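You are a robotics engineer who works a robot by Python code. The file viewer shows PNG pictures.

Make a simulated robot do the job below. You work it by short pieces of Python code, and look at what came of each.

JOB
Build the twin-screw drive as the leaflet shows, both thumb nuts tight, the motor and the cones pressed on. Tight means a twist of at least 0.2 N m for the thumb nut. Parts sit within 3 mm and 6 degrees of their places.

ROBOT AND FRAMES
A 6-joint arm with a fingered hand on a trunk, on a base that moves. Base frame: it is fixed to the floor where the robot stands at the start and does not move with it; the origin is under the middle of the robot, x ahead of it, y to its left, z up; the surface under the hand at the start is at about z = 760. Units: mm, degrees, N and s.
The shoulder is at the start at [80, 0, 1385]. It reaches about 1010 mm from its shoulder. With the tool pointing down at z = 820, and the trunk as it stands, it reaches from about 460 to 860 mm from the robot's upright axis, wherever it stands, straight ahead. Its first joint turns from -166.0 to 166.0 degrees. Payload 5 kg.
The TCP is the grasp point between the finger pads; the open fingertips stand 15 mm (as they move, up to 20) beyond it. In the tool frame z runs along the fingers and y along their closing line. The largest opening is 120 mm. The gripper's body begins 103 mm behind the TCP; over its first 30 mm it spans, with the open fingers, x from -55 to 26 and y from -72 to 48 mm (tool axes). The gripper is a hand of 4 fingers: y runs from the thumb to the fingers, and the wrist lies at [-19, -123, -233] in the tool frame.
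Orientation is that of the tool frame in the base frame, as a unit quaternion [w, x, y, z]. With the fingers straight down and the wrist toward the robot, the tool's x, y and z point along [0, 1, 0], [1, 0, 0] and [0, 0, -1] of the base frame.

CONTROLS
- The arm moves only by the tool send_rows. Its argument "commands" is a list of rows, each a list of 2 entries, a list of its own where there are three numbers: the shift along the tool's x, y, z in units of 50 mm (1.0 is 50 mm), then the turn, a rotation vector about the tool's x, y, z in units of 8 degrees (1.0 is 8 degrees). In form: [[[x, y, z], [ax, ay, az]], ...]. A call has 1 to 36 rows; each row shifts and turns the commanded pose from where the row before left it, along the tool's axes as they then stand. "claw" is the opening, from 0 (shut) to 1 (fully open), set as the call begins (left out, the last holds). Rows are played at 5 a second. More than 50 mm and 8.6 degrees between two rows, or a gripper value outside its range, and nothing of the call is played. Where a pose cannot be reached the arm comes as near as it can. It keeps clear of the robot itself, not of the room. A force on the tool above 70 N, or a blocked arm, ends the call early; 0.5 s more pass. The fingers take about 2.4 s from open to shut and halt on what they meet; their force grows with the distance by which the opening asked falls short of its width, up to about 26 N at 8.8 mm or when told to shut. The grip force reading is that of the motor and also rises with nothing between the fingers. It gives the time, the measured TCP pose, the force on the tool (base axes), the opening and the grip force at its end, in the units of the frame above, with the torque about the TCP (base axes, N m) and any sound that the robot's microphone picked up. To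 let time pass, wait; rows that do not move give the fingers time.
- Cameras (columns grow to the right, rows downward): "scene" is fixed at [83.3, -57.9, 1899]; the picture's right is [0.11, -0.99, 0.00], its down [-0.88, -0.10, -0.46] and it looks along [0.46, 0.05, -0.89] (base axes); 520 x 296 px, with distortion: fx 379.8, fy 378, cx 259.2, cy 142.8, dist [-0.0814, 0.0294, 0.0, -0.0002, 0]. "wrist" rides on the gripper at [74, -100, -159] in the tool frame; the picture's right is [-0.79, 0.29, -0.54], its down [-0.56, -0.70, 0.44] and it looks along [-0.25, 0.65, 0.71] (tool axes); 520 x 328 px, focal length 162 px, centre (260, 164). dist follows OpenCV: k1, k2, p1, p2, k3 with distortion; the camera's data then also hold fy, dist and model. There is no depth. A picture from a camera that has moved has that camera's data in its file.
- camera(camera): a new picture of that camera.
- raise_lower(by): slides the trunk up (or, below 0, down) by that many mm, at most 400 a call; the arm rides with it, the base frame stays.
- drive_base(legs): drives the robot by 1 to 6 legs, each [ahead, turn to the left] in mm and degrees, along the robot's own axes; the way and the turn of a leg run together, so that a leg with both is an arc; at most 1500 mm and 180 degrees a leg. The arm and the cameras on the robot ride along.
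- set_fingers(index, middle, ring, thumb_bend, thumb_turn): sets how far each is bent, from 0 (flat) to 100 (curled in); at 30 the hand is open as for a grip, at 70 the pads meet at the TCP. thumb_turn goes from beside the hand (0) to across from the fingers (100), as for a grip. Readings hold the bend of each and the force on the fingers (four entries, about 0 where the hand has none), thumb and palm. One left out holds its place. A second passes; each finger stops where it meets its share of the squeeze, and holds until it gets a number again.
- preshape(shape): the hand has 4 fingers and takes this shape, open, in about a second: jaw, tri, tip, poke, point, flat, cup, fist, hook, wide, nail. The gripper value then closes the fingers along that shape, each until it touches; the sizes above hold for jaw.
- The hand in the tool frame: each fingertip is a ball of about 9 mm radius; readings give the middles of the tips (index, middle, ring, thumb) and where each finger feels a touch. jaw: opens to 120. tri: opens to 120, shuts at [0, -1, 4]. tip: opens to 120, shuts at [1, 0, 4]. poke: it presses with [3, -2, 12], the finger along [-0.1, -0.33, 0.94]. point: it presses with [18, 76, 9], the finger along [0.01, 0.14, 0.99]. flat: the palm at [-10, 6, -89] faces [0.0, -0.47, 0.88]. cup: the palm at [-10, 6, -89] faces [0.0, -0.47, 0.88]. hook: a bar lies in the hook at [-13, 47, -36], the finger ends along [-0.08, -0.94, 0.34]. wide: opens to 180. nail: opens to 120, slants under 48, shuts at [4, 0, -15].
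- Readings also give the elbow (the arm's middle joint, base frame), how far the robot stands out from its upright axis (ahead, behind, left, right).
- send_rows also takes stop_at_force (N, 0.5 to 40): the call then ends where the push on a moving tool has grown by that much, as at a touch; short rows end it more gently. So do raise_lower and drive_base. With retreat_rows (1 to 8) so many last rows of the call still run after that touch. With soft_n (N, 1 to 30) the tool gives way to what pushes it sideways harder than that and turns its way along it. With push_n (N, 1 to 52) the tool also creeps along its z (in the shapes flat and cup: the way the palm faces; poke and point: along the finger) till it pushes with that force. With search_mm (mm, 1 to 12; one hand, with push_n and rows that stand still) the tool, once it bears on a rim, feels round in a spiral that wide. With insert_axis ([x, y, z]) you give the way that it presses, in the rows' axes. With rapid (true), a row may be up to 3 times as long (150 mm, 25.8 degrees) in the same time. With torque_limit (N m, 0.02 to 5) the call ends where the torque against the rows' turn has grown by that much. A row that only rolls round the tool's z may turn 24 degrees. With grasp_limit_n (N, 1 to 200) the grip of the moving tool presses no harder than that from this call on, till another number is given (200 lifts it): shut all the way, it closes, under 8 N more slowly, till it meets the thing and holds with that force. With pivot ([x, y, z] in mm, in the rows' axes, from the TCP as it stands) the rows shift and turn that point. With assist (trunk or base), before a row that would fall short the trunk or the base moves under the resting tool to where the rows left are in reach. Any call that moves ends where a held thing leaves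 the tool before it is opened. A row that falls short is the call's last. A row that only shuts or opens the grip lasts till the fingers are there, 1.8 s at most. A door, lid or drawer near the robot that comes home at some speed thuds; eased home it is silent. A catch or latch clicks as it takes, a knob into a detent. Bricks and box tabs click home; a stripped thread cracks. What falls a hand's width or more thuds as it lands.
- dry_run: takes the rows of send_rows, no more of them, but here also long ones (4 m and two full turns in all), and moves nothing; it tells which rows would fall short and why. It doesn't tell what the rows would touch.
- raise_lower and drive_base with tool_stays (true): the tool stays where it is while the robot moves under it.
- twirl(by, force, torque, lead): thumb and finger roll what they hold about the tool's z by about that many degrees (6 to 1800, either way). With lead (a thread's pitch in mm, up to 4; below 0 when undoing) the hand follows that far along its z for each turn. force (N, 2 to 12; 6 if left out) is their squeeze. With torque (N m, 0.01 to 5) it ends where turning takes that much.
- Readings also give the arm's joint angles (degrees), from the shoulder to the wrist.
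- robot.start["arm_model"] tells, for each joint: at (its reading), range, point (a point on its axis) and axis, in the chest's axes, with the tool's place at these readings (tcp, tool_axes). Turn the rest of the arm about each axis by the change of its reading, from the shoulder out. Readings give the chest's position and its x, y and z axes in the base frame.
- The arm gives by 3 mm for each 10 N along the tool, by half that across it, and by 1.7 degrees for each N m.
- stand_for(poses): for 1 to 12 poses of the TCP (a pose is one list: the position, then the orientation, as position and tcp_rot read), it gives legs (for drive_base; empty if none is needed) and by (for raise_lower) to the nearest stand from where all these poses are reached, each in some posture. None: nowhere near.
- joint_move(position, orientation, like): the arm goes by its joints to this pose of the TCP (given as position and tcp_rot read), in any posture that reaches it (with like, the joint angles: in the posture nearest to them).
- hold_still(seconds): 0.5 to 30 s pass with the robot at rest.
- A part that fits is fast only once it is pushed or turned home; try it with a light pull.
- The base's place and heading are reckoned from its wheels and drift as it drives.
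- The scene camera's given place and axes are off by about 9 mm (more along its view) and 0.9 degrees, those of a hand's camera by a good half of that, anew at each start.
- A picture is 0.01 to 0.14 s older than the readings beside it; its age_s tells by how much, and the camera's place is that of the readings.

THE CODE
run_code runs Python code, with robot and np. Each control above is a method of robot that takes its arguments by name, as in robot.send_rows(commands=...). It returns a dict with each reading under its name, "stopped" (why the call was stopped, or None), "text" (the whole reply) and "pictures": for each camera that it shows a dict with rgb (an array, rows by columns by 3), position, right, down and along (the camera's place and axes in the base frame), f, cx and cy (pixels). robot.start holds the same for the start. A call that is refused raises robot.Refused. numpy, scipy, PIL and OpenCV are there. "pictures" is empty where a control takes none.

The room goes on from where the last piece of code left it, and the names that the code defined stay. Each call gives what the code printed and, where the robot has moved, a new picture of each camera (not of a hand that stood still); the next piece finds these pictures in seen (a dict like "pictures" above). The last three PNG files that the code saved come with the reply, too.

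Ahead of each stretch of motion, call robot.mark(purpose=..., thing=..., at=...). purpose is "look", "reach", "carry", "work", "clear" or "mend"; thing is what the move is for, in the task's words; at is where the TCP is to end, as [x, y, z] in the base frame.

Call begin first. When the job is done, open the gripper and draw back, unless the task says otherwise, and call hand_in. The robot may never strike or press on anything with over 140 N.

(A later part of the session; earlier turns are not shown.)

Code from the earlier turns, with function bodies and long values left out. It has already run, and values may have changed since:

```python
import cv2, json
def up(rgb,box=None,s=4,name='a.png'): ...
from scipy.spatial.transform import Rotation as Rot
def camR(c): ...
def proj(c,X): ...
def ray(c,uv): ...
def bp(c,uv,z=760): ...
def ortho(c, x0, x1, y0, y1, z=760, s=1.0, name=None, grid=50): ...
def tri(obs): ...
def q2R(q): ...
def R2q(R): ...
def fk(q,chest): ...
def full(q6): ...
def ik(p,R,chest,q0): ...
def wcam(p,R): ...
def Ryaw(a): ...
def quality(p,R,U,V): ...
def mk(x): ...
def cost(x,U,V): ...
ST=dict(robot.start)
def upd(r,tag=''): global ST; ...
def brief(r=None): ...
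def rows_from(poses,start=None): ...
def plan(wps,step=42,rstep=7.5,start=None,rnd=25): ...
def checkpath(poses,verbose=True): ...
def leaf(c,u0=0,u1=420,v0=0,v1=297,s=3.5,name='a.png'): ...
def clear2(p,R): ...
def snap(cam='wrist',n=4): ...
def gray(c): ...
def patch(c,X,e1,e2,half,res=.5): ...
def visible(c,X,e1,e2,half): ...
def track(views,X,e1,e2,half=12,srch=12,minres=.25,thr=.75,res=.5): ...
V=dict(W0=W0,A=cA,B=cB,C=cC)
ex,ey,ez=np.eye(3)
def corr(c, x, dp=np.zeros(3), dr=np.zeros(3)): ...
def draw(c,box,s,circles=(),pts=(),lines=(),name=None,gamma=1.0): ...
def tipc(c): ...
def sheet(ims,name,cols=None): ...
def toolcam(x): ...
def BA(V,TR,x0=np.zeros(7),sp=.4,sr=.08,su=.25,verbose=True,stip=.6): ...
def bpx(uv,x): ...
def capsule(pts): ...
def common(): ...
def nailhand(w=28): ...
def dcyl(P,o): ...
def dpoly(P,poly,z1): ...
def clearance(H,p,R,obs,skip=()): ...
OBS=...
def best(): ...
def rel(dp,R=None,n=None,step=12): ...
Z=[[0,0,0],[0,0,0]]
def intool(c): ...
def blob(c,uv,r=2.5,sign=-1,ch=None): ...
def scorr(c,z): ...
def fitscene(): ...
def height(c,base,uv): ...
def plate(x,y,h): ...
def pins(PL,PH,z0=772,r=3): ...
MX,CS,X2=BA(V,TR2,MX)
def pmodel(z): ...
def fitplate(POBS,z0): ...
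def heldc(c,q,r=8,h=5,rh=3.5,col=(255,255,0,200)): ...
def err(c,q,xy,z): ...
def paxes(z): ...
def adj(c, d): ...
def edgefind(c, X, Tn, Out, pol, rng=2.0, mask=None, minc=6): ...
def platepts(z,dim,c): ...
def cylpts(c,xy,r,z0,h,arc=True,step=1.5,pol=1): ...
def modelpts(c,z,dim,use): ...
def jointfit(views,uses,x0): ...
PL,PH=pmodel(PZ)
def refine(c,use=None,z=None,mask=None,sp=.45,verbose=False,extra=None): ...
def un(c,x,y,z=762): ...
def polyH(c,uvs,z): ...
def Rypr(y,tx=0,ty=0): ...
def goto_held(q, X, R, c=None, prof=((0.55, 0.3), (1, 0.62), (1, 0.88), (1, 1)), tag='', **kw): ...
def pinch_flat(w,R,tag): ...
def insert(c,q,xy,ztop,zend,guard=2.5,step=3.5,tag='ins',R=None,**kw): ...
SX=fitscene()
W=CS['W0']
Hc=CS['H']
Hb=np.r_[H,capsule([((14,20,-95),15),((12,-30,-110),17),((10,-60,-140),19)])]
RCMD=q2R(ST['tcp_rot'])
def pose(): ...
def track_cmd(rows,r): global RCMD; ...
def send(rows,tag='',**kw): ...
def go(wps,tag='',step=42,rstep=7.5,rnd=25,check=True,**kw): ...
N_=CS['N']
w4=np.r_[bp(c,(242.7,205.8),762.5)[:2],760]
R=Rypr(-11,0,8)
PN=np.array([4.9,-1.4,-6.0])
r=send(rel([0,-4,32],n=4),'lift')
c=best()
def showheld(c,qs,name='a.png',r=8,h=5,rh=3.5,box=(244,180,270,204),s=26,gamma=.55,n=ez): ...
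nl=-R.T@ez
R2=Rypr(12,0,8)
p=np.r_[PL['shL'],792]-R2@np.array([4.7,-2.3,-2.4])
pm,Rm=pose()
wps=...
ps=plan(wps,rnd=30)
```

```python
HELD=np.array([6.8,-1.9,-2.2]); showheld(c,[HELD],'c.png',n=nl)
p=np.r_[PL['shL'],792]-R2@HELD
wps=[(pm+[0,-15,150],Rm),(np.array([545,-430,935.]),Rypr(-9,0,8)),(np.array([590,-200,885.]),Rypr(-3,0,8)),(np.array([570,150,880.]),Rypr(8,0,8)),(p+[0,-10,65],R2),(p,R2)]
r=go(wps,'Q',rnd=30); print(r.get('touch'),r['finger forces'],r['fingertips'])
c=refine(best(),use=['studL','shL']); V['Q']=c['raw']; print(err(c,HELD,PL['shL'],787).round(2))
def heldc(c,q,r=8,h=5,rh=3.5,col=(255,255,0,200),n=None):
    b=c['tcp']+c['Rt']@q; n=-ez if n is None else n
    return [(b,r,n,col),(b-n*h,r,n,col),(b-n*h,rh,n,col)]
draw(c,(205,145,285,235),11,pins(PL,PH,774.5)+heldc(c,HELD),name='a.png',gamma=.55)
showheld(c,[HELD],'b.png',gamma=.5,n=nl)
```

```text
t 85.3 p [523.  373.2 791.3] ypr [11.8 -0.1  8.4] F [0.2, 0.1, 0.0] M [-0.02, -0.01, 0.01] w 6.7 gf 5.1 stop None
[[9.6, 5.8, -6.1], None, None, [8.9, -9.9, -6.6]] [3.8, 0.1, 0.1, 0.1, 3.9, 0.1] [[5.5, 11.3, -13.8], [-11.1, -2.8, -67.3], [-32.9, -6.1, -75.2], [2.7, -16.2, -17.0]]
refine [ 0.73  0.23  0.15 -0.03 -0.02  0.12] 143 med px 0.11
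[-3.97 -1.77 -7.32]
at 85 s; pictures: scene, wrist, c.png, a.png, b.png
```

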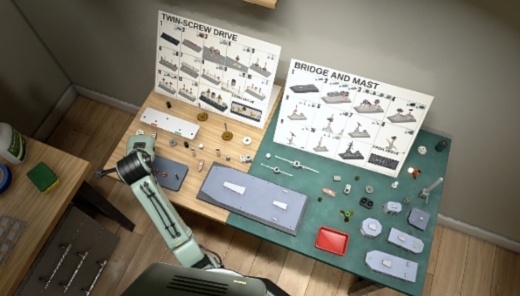

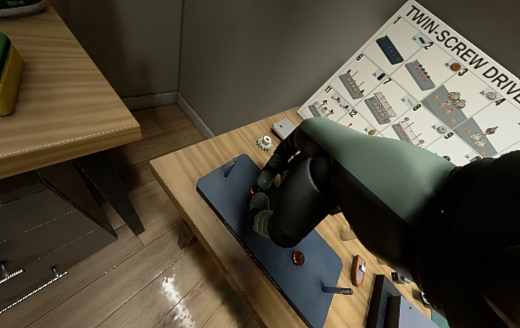

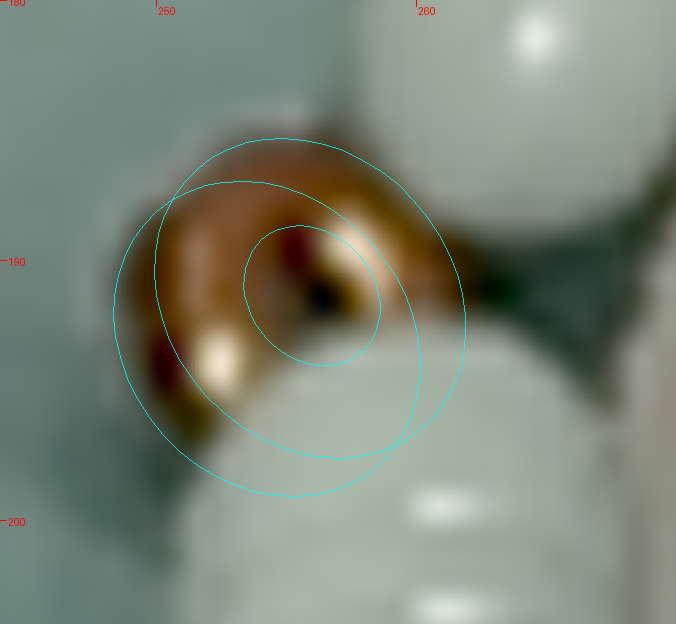

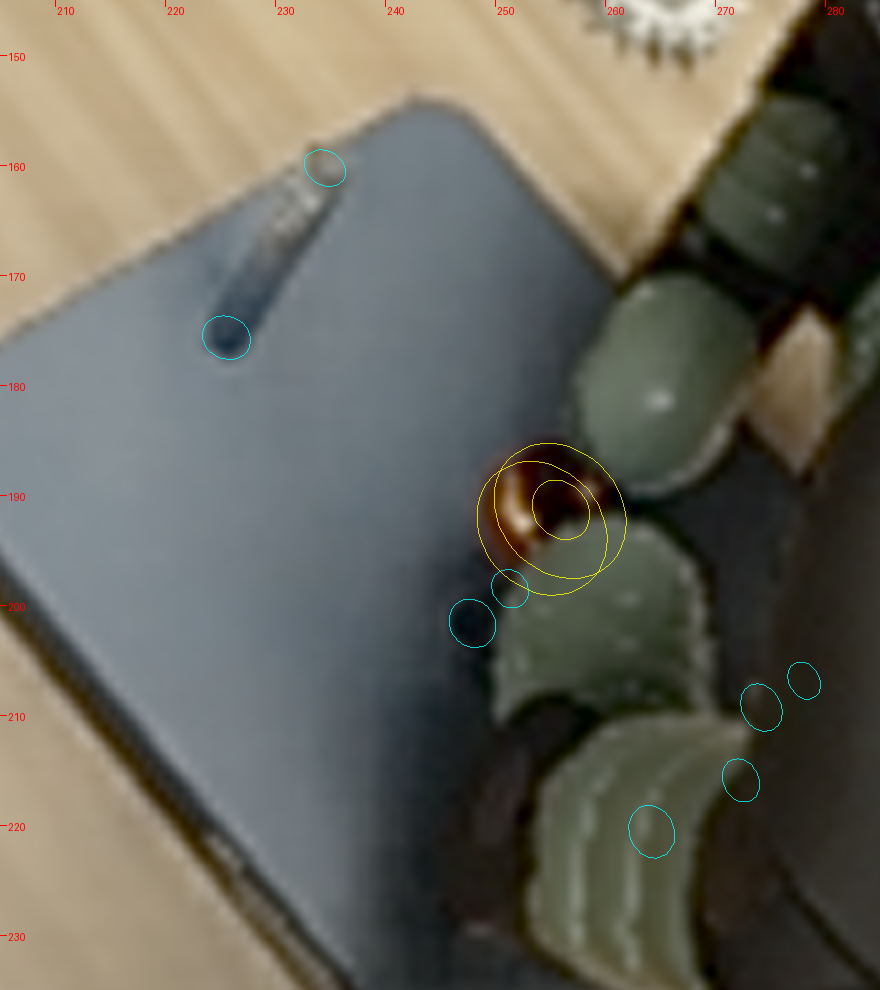

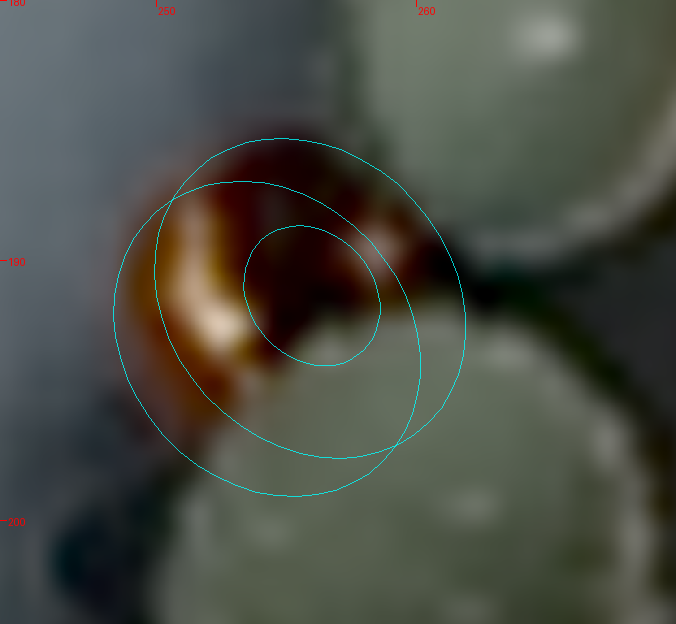

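```python
HELD=np.array([6.9,-1.8,-2.5])
d=err(c,HELD,PL['shL'],789.3); pm,Rm=pose()
r=send(rows_from([(pm+d*[.7,.7,.4],Rm),(pm+d,Rm)]),'Q2')
c=refine(best(),use=['studL','shL']); print(err(c,HELD,PL['shL'],787).round(2))
showheld(c,[HELD],'b.png',gamma=.5,n=nl)
```

```text
t 85.9 p [519.1 371.5 785. ] ypr [11.8 -0.2  8.3] F [0.7, 0.7, -0.4] M [0.03, 0.0, -0.01] w 6.7 gf 4.9 stop None
refine [-0.1  -0.08  0.82 -0.08 -0.01  0.08] 142 med px 0.1
[-0.14  0.32 -1.95]
at 86 s; pictures: scene, wrist, b.png
```

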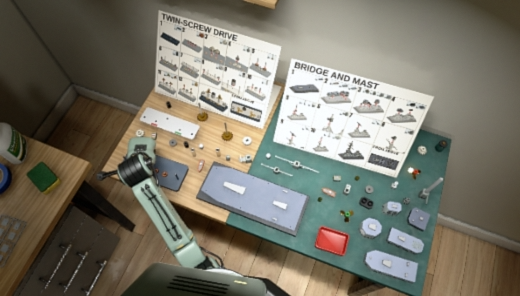

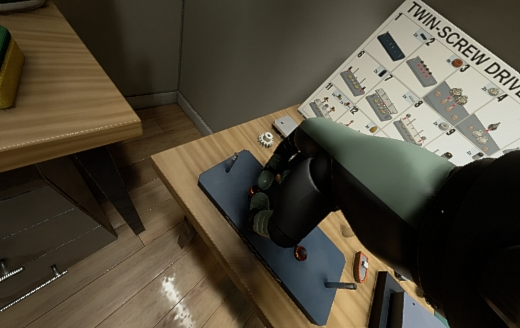

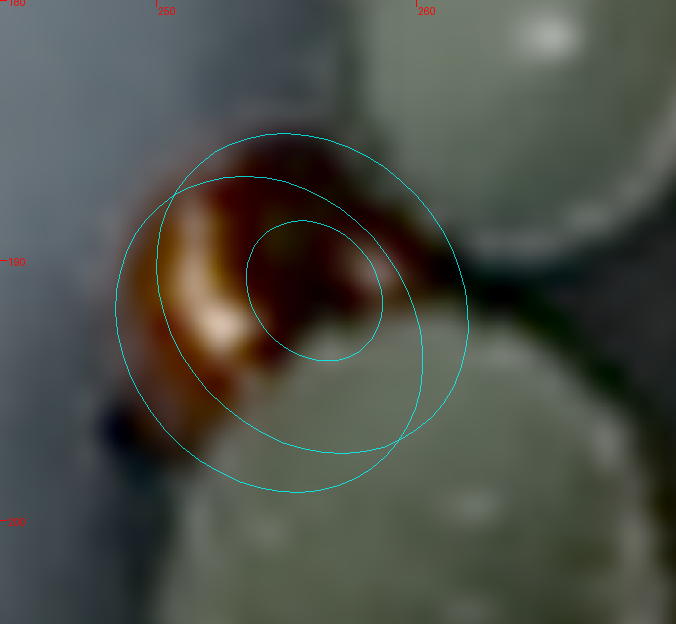

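```python
r=insert(c,HELD,PL['shL'],787,775.0,step=3)
c=refine(best(),use=['studL']); print(err(c,HELD,PL['shL'],775).round(2))
draw(c,(225,165,280,220),18,pins(PL,PH,774.5)+heldc(c,HELD),name='a.png',gamma=.45)
```

```text
offset [-0.14  0.32 -1.95]
t 87.4 p [520.4 371.6 782.6] ypr [11.8 -0.1  8.4] F [0.1, -0.8, 0.6] M [-0.02, -0.02, -0.02] w 6.0 gf 5.2 stop stopped in row 5: the force on the tool changed by as much as was asked; the commanded pose now lies on the row's line, as far along as the tool got
[[8.2, 5.0, -7.1], None, None, [6.8, -11.2, -7.6]] [4.4, 0.0, 0.0, 0.0, 4.7, 0.0]
refine [ 0.5  -0.2   0.37 -0.05 -0.03  0.12] 140 med px 0.12
[ -0.64   0.19 -11.3 ]
at 87 s; pictures: scene, wrist, a.png
```

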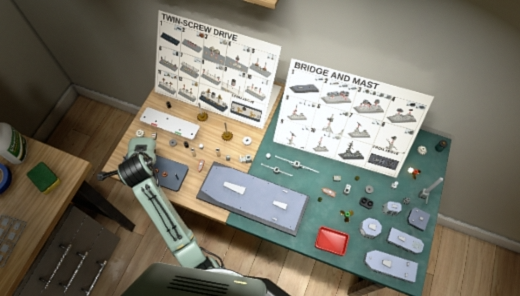

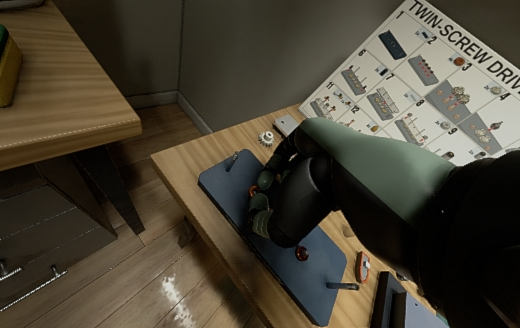

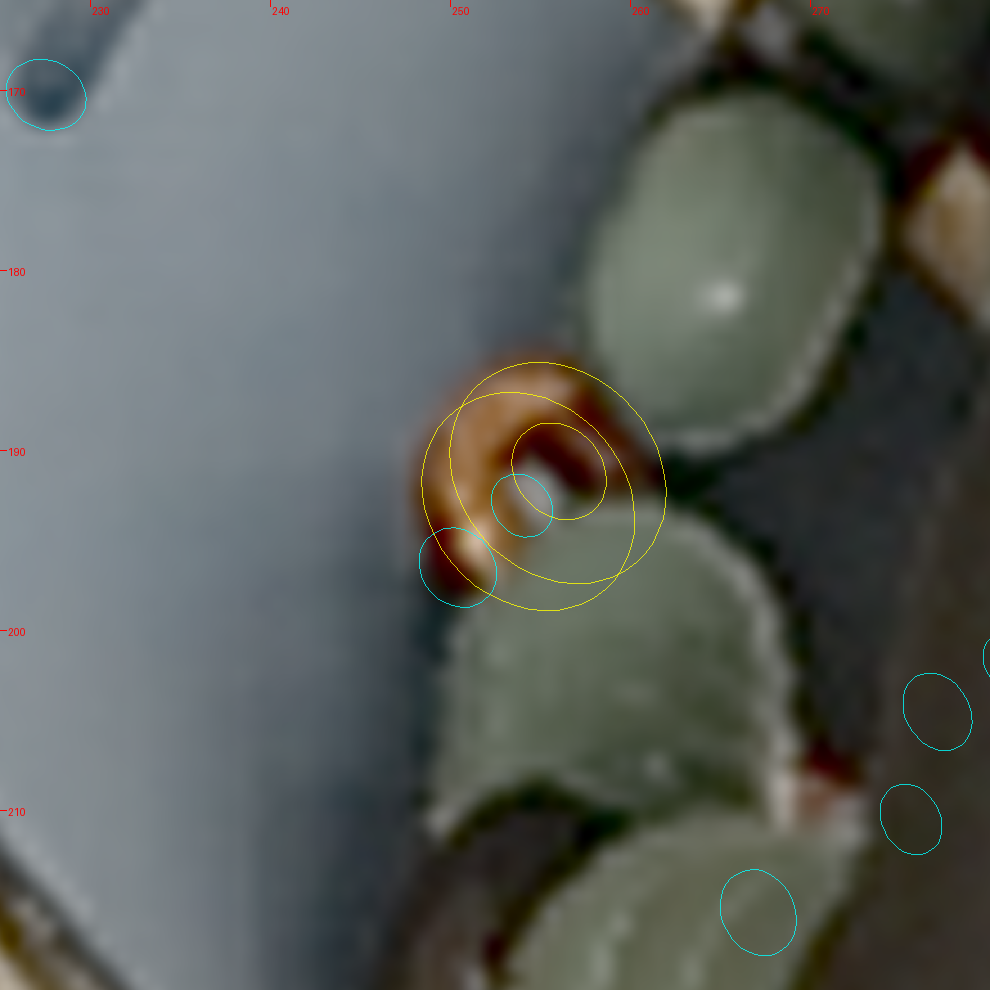

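```python
c=refine(corr(snap(n=8),MX),use=['studL']); pt=c['Rt'].T@(np.r_[PL['shL'],787]-c['tcp']); print('pin top in tool',pt.round(2))
ims=[]
for cen,tilt in (((7.6,-2.2,-5),8),((7.6,-2.2,-5),18),((7.8,-2.6,-5.5),28)):
    n=np.array([-np.sin(np.radians(tilt)),0,np.cos(np.radians(tilt))]); q=np.array(cen)
    ims.append(draw(intool(c),(244,181,266,202),26,[(q-2.5*n,8,n),(q+2.5*n,8,n),(q-2.5*n,3.5,n),(q+2.5*n,3.5,n,(255,255,0,200)),(pt,2.4,nl,(255,0,255,255))],gamma=.6))
sheet(ims,'a.png'); draw(intool(c),(244,181,266,202),26,gamma=.6,name='b.png')
```

```text
refine [ 0.5  -0.2   0.38 -0.05 -0.03  0.12] 140 med px 0.12
pin top in tool [ 7.31 -2.39 -3.15]
at 87 s; pictures: a.png, b.png
```

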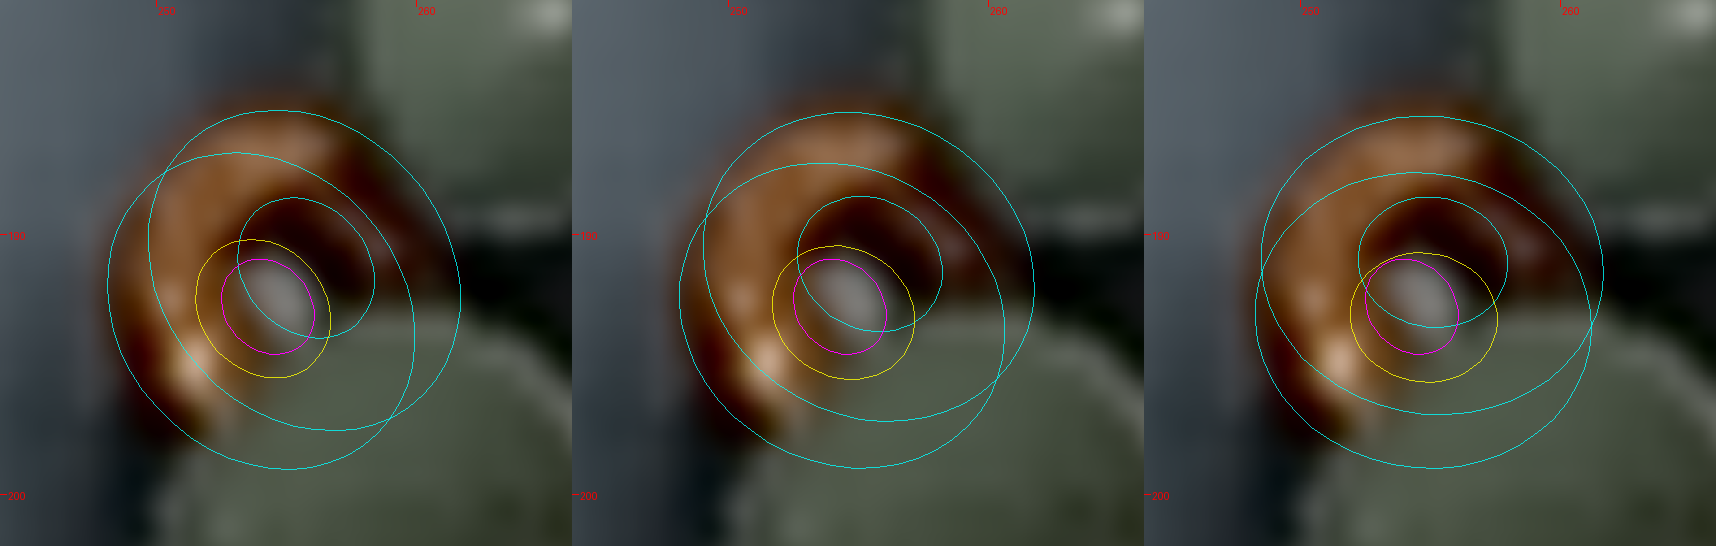

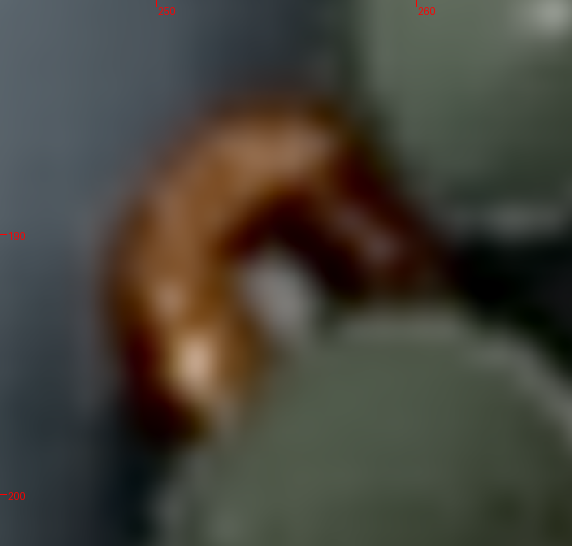

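```python
HELD=np.array([7.4,-1.8,-2.6])
r=insert(c,HELD,PL['shL'],787,775.2,step=2.5,guard=4)
c=refine(best(),use=['studL']); print(err(c,HELD,PL['shL'],775).round(2))
draw(c,(225,165,280,220),18,pins(PL,PH,774.5)+heldc(c,HELD),name='a.png',gamma=.45)
```

```text
offset [-0.54 -0.28  0.53]
t 89.0 p [520.1 373.1 771.7] ypr [11.6 -0.1  8.4] F [0.5, -2.9, 1.0] M [0.05, 0.03, -0.01] w 5.5 gf 5.1 stop None
[[6.6, 5.4, -7.3], None, None, [6.8, -10.0, -7.0]] [5.9, 0.1, 0.1, 0.0, 4.9, 0.0]
refine [-0.47 -0.93  0.94 -0.06 -0.02  0.01] 133 med px 0.09
[ 0.07 -0.14 -0.86]
at 89 s; pictures: scene, wrist, a.png
```

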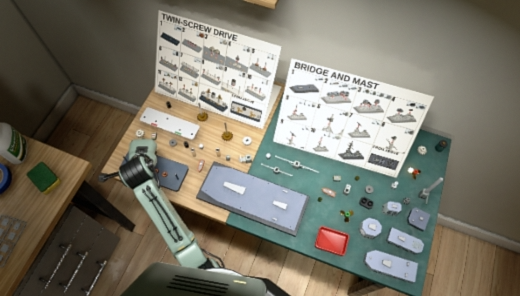

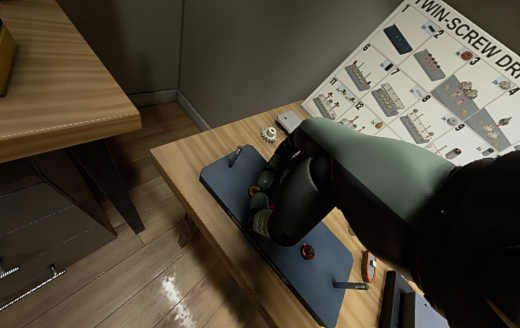

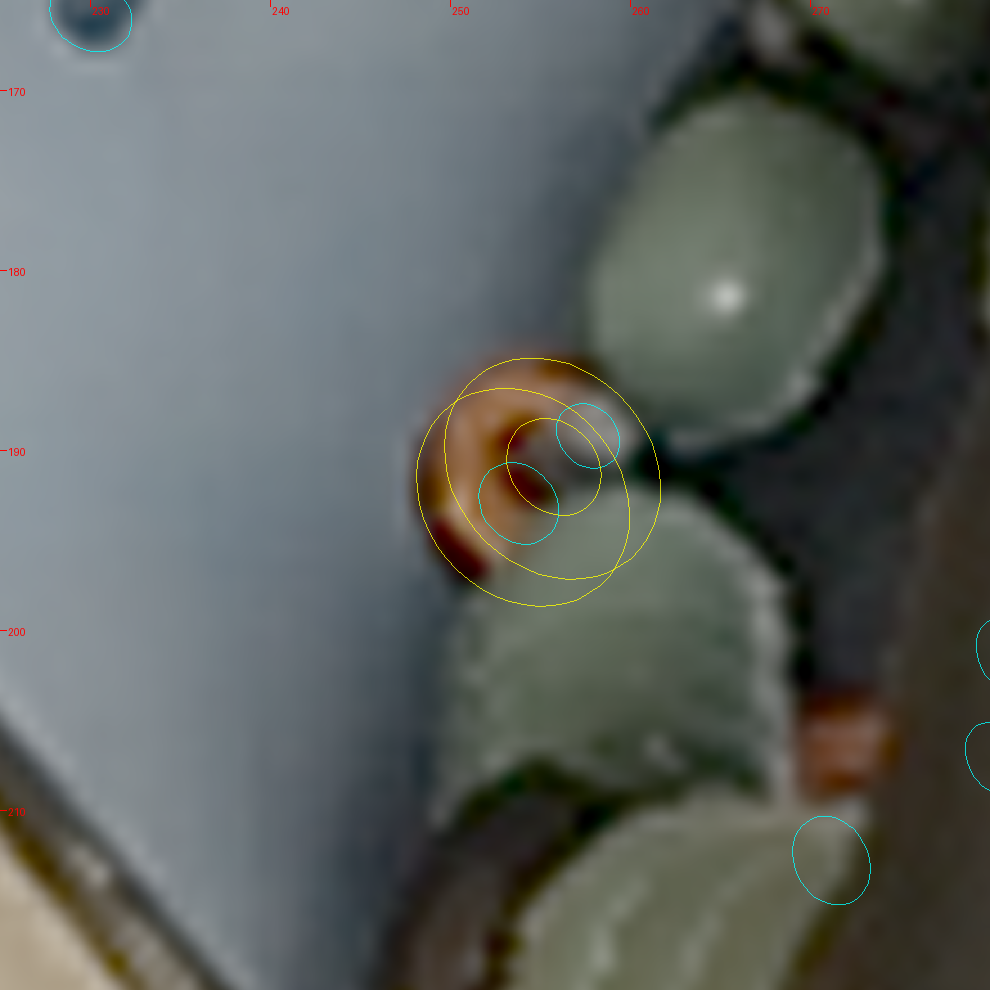

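```python
for k in('J','Q'): CS[k]=corr(V[k],MX)
CS['Q']=refine(CS['Q'],use=['studL','shL']); CS['G']=refine(CS['G']); CS['J']=refine(CS['J'],use=['studL','shL','idL','pin'])
def crop(c,X,rad,s=None,W=420,**kw):
    u=proj(c,np.array(X,float)); rp=rad*c['f']/((np.array(X)-c['position'])@c['along'])*1.3
    return draw(c,(u[0]-rp,u[1]-rp,u[0]+rp,u[1]+rp),W/(2*rp),**kw)
def trihole(views,X,sign=-1,r=3.5,ch=None):
    X=np.array(X,float)
    for _ in range(2):
        obs=[(CS[k],blob(CS[k],proj(CS[k],X),max(1.6,r*1.15*CS[k]['f']/((X-CS[k]['position'])@CS[k]['along'])),sign,ch)) for k in views]
        X,e=tri(obs)
    print(X.round(2),np.abs(e).max(1)); return X
X1=tri([(CS['D'],(123,62.3)),(CS['F'],(243.6,118.8)),(CS['G'],proj(CS['G'],tri([(CS['D'],(123,62.3)),(CS['F'],(243.6,118.8))])[0]))])[0]
X1=trihole(['D','E','F','G','J','Q','L1'],X1)
X2=trihole(['N','O','P'],tri([(CS['N'],(231,162.2)),(CS['O'],(252.5,124.2))])[0])
def gearc(X,zb=760): return [(np.r_[X[:2],X[2]],8),(np.r_[X[:2],X[2]],3.4),(np.r_[X[:2],zb+6],8),(np.r_[X[:2],zb+6],16),(np.r_[X[:2],zb],16,None,(255,255,0,150))]
sheet([crop(CS[k],X1-[0,0,10],22,circles=gearc(X1),gamma=1.3) for k in('D','E','G','Q')]+[crop(CS[k],X1-[0,0,10],22,gamma=1.3) for k in('D','E','G','Q')],'a.png',4)
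Xp=np.array([494.5,-481,775])
sheet([crop(CS[k],Xp,22,W=560) for k in('N','O','P')],'b.png')
```

```text
refine [ 0.73  0.23  0.15 -0.03 -0.02  0.12] 143 med px 0.11
refine [ 0.49 -0.51  0.3  -0.    0.   -0.03] 220 med px 0.12
refine [ 0.73 -0.29 -0.45 -0.08 -0.04  0.03] 167 med px 0.14
[638.26 411.32 776.82] [0.29 0.31 0.1  0.34 0.22 0.19 0.21]
[ 690.51 -550.15  767.41] [0.67 1.64 2.43]
at 89 s; pictures: a.png, b.png
```

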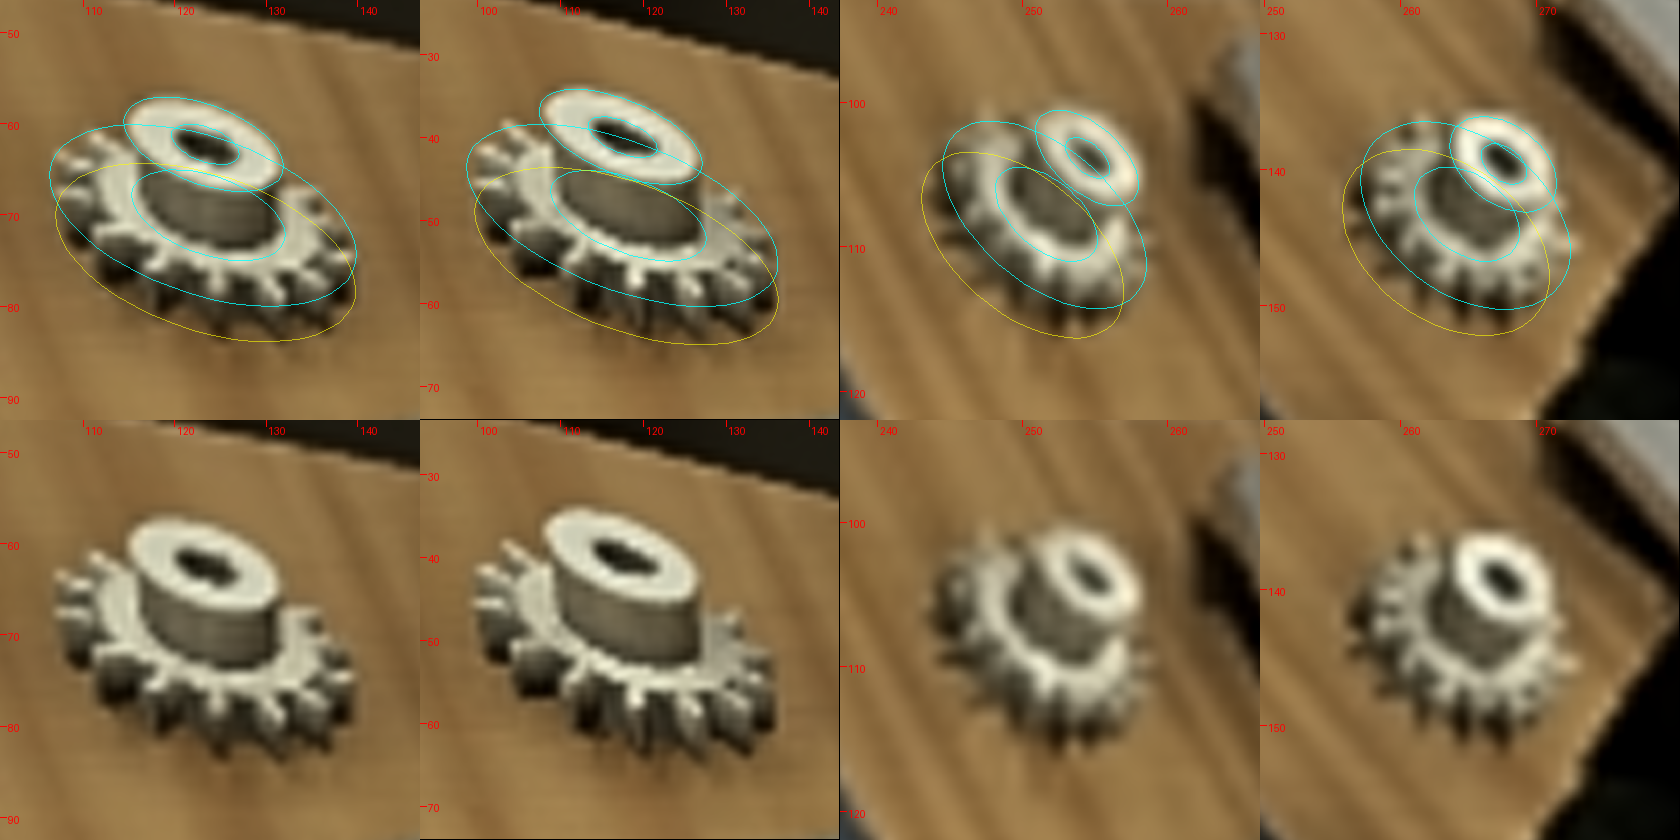

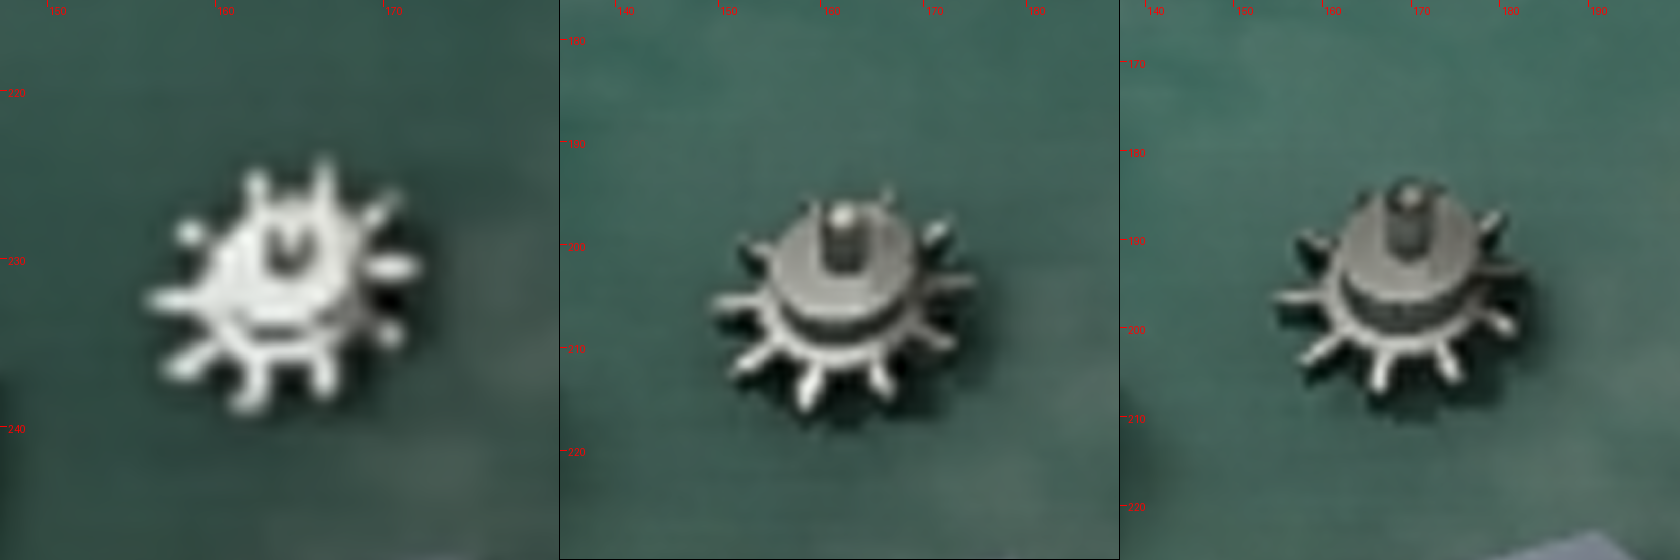

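```python
id1=np.array([638.3,411.3,777.])
pm,Rm=pose()
robot.mark(purpose='clear',thing='washer',at=(pm+[25,8,75]).tolist())
r=send([Z],'open',claw=22/120)
r=go([(pm+[0,0,50],Rm),(pm+[30,8,80],Rypr(8,0,3))],'up',rnd=20)
robot.mark(purpose='reach',thing='idler gear',at=(id1+[0,0,5]).tolist())
r=upd(robot.preshape(shape='tip'),'tip'); print(r['fingertips'])
R=Ryaw(3); p=id1+[0,0,38]-R@np.array([1,0,0])
r=go([(p+[-15,-4,30],R),(p,R)],'R',step=14,rnd=20,claw=27/120); print(r['fingertips'],r['bend'])
c=best(); V['R']=c['raw']; CS['R']=c
draw(c,(210,120,340,260),9,gearc(id1)+tipc(c),name='a.png',gamma=.7)
draw(scorr(snap('scene'),SX),(105,90,215,200),8,name='c.png')
```

```text
t 90.5 p [518.6 373.  770.8] ypr [11.8 -0.1  8.4] F [-0.7, 0.5, -0.5] M [-0.01, 0.05, 0.01] w 23.6 gf 0.1 stop None
t 91.8 p [550.7 379.7 850.7] ypr [7.9 0.3 3.2] F [-0.2, 0.6, -0.4] M [0.04, 0.02, 0.03] w 23.5 gf 0.1 stop None
[[0.0, 67.5, 3.0], [-10.2, -3.9, -54.8], [-32.8, -8.0, -66.0], [1.5, -66.9, 3.0]]
t 95.4 p [636.8 410.4 817.7] ypr [2.9 0.1 0.1] F [0.0, 0.2, 0.4] M [-0.01, 0.02, -0.01] w 27.0 gf 0.1 stop None
[[2.1, 18.8, 3.7], [-10.8, -3.9, -56.7], [-32.7, -8.0, -67.1], [-0.4, -23.1, 3.2]] [63.0, 94.0, 96.0, 60.0, 100.0]
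at 95 s; pictures: scene, wrist, a.png, c.png
```

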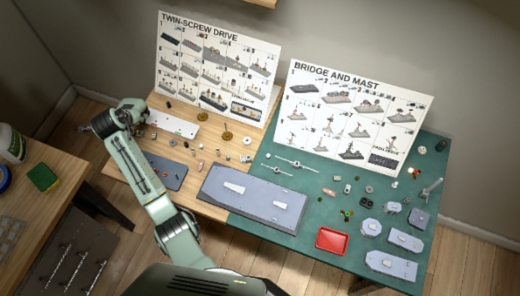

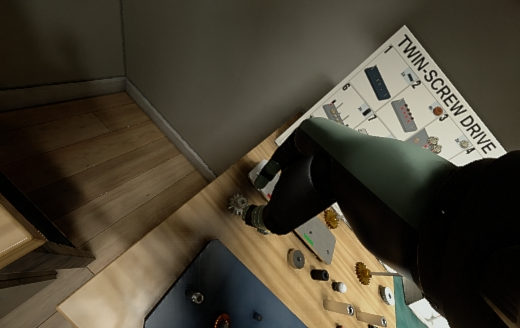

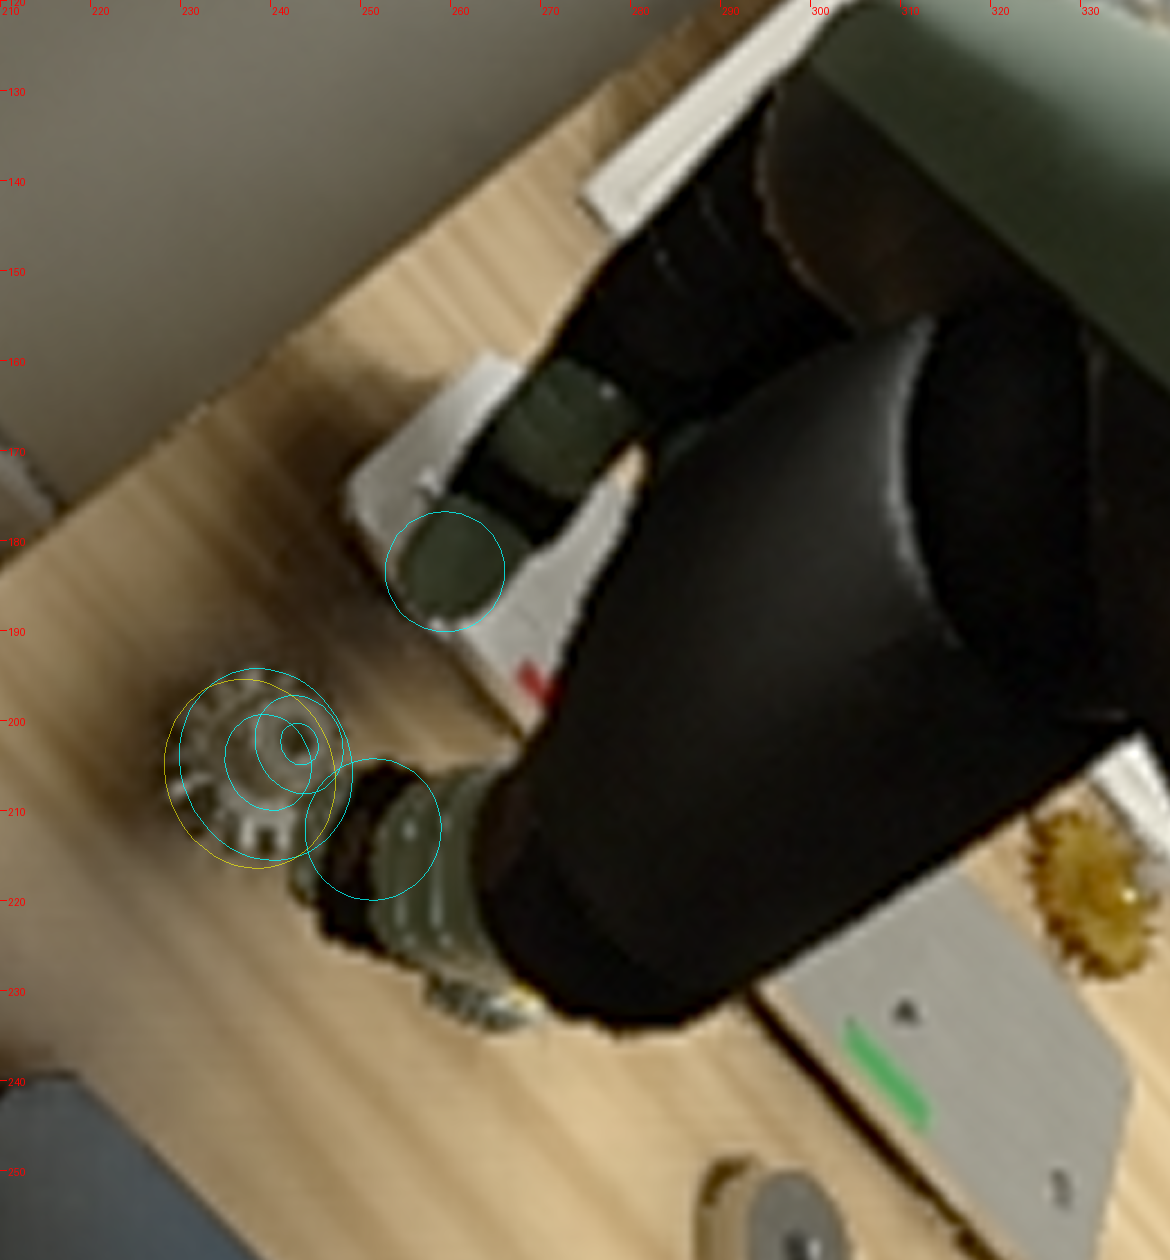

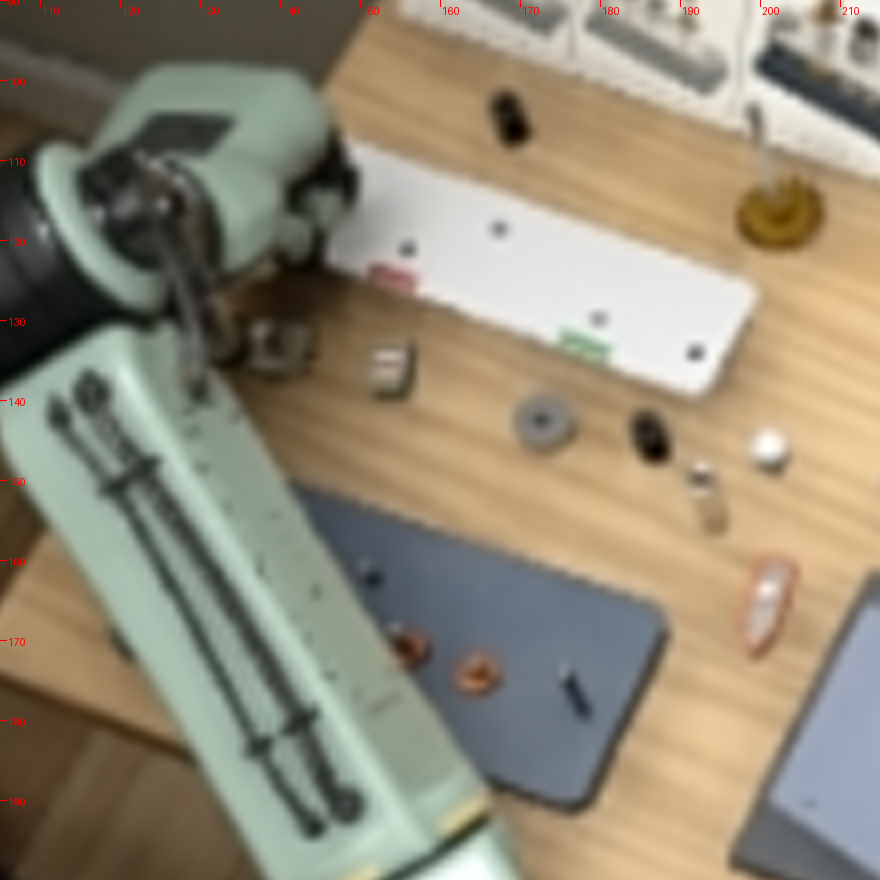

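```python
PT=np.array([.9,-1.4,3.6])
r=goto_held(PT,np.r_[id1[:2],776.6],R,c,tag='S',stop_at_force=4)
c=best(); V['S']=c['raw']; CS['S']=c; print((np.r_[id1[:2],776.3]-(c['tcp']+c['Rt']@PT)).round(1),r['finger forces'])
draw(c,(225,165,285,230),16,gearc(id1)+tipc(c),name='a.png',gamma=.6)
```

```text
t 97.2 p [640.5 411.1 780.5] ypr [2.9 0.  0. ] F [0.1, -0.4, 0.3] M [-0.01, 0.01, 0.01] w 25.5 gf 0.0 stop None
[-1.1 -0.3  0.1] [0.1, 0.0, 0.0, 0.0, 0.0, 0.0]
at 97 s; pictures: scene, wrist, a.png
```

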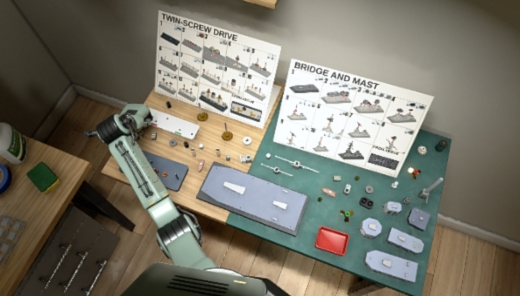

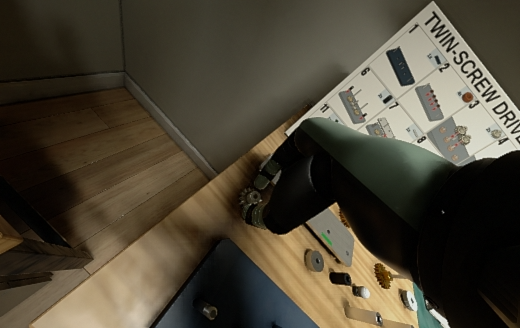

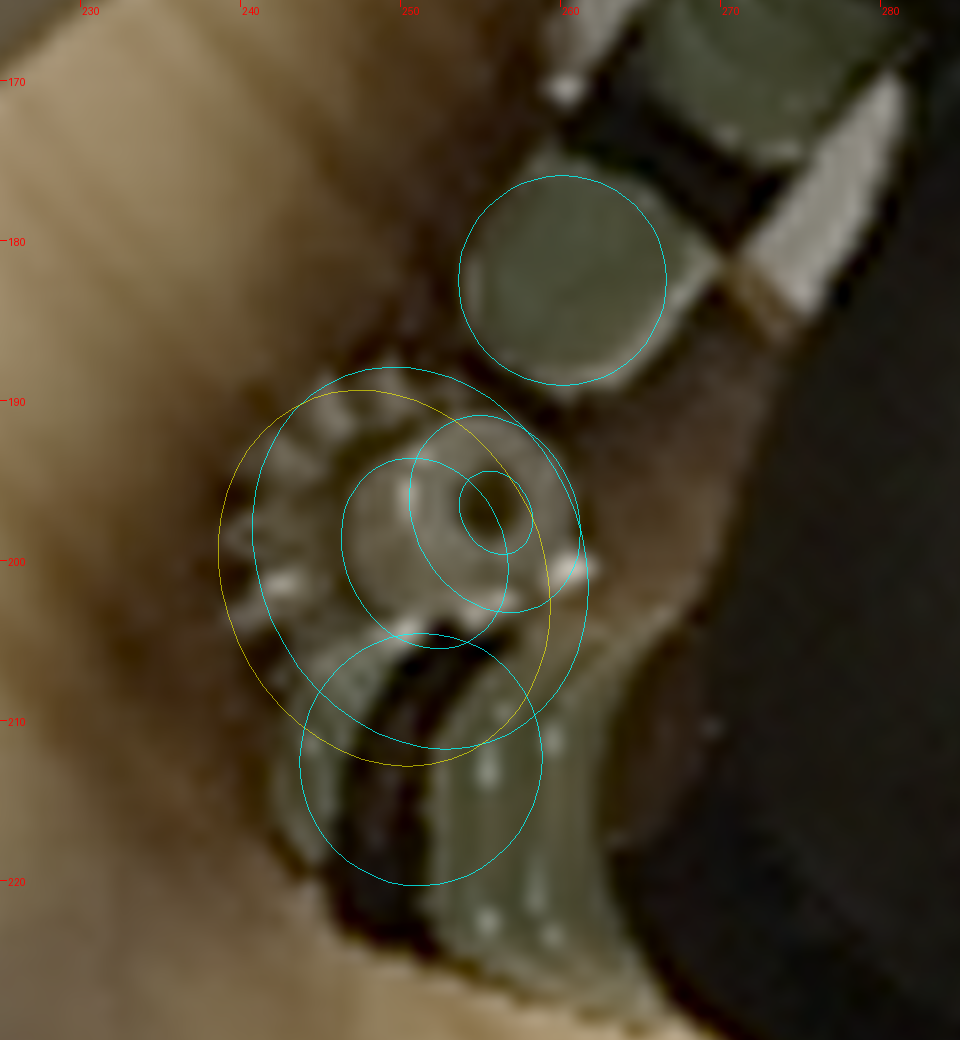

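```python
r=send(rel([-1,-.3,-.4],n=1)+[Z]*2,'grip',claw=0,grasp_limit_n=10); print(r.get('touch'),r['finger forces'],r['fingertips'])
c0=best()
robot.mark(purpose='carry',thing='idler gear',at=[*PL['idL'],800])
r=send(rel([0,0,30],n=3),'lift'); print(r.get('touch'),r['finger forces'],r['fingertips'])
c=best()
print(c0['Rt'].T@(id1-c0['tcp']))
def gear_t(q,n=ez):
    q=np.array(q,float) # hub top centre, tool frame
    return [(q,7.8,n),(q,3.4,n),(q+9.5*n,7.8,n),(q+9.5*n,12,n),(q+13*n,16,n,(255,255,0,150))]
q=c0['Rt'].T@(id1-c0['tcp'])
sheet([draw(intool(k),(232,180,272,220),20,gear_t(q),gamma=.55) for k in(c0,c)],'a.png')
```

```text
t 98.3 p [639.8 409.5 781.8] ypr [ 2.9 -0.   0.2] F [0.2, 0.0, 2.0] M [-0.01, 0.0, 0.01] w 3.8 gf 9.6 stop None
[[1.3, 7.1, 8.3], None, None, [1.2, -11.7, 6.8]] [4.4, 0.0, 0.1, 0.1, 4.3, 0.1] [[1.4, 11.9, 6.1], [-11.1, -3.9, -55.2], [-32.4, -7.2, -65.2], [-1.0, -18.4, 3.5]]
t 99.4 p [639.5 412.1 809.8] ypr [ 2.9 -0.   0.2] F [0.8, -0.9, -0.7] M [-0.02, 0.04, 0.02] w 7.9 gf 9.9 stop None
[[1.4, 6.2, 6.5], None, None, [1.5, -10.4, 5.2]] [10.6, 0.0, 0.0, 0.0, 10.7, 0.0] [[1.9, 12.3, 5.6], [-11.5, -3.6, -67.4], [-33.2, -7.6, -75.7], [-0.1, -16.6, 2.7]]
[ 1.19608702 -2.21123371  4.25266567]
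at 99 s; pictures: scene, wrist, a.png
```

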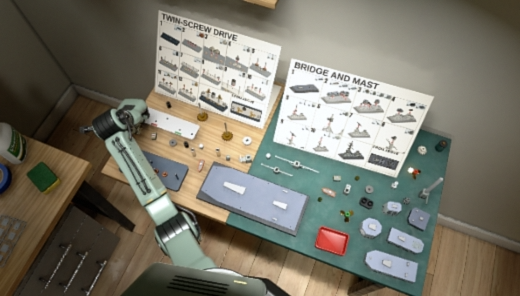

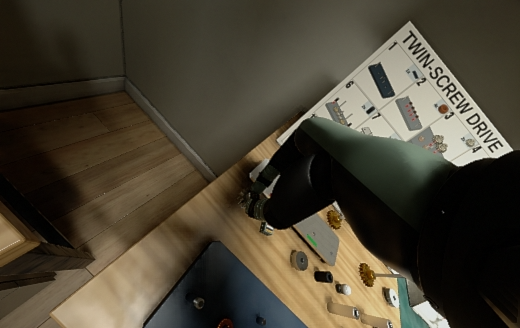

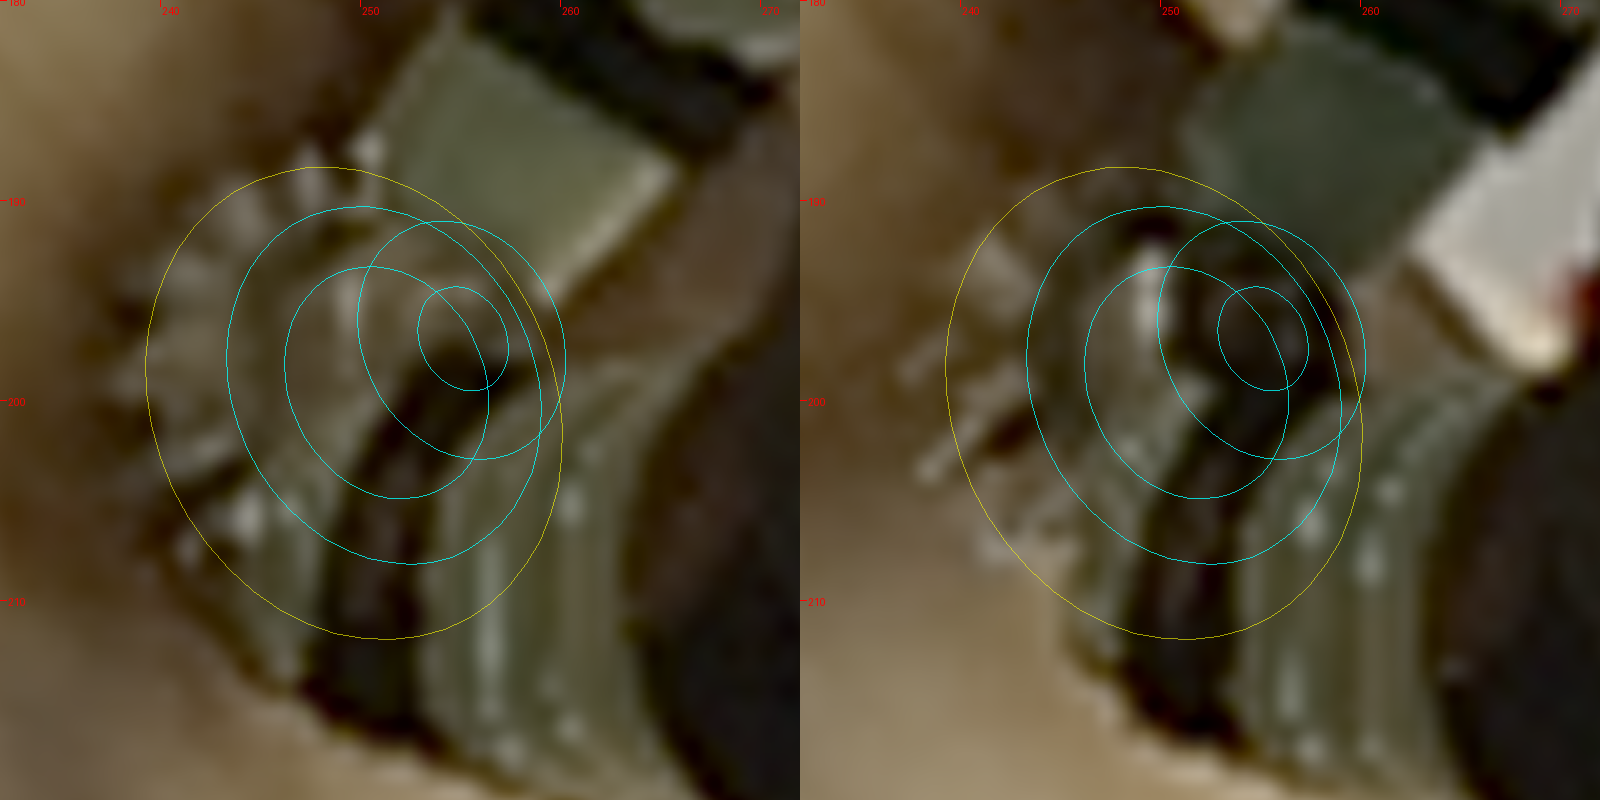

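```python
HELD=np.array([1.3,-2.2,21.3])
R=Ryaw(-5); p=np.r_[PL['idL'],806]-R@HELD; pm,Rm=pose()
wps=[(pm+[-8,-4,45],Rm),(p+[15,8,28],R),(p,R)]
r=go(wps,'T',step=28,rnd=25); print(r.get('touch'),r['fingertips'])
hmT=np.zeros((328,520),np.uint8)
cv2.fillPoly(hmT,[np.array([(238,228),(232,205),(234,188),(250,178),(272,140),(305,112),(380,130),(450,160),(520,150),(520,328),(470,328),(415,280),(360,245),(335,212),(295,240),(265,238)])],1)
c=refine(best(),use=['studL'],mask=hmT); V['T']=c['raw']; print(err(c,HELD,PL['idL'],797).round(2))
draw(c,(195,135,305,245),10,pins(PL,PH,774.5),name='a.png',gamma=.55)
sheet([draw(intool(c),(232,180,272,220),20,g,gamma=.55) for g in([],gear_t(HELD-[0,0,17]))],'b.png')
```

```text
t 101.7 p [511.3 344.1 825.6] ypr [-4.8  0.1  0.2] F [0.2, -0.6, 0.5] M [-0.01, 0.0, 0.03] w 7.9 gf 10.1 stop None
[[2.5, 5.8, 6.7], None, None, [2.3, -10.2, 5.2]] [[1.9, 12.3, 5.6], [-11.4, -3.5, -69.6], [-32.4, -5.7, -77.6], [-0.1, -16.6, 2.7]]
refine [ 1.08 -0.95  0.5  -0.04 -0.06  0.05] 147 med px 0.13
[-1.38  1.94 -8.26]
at 102 s; pictures: scene, wrist, a.png, b.png
```

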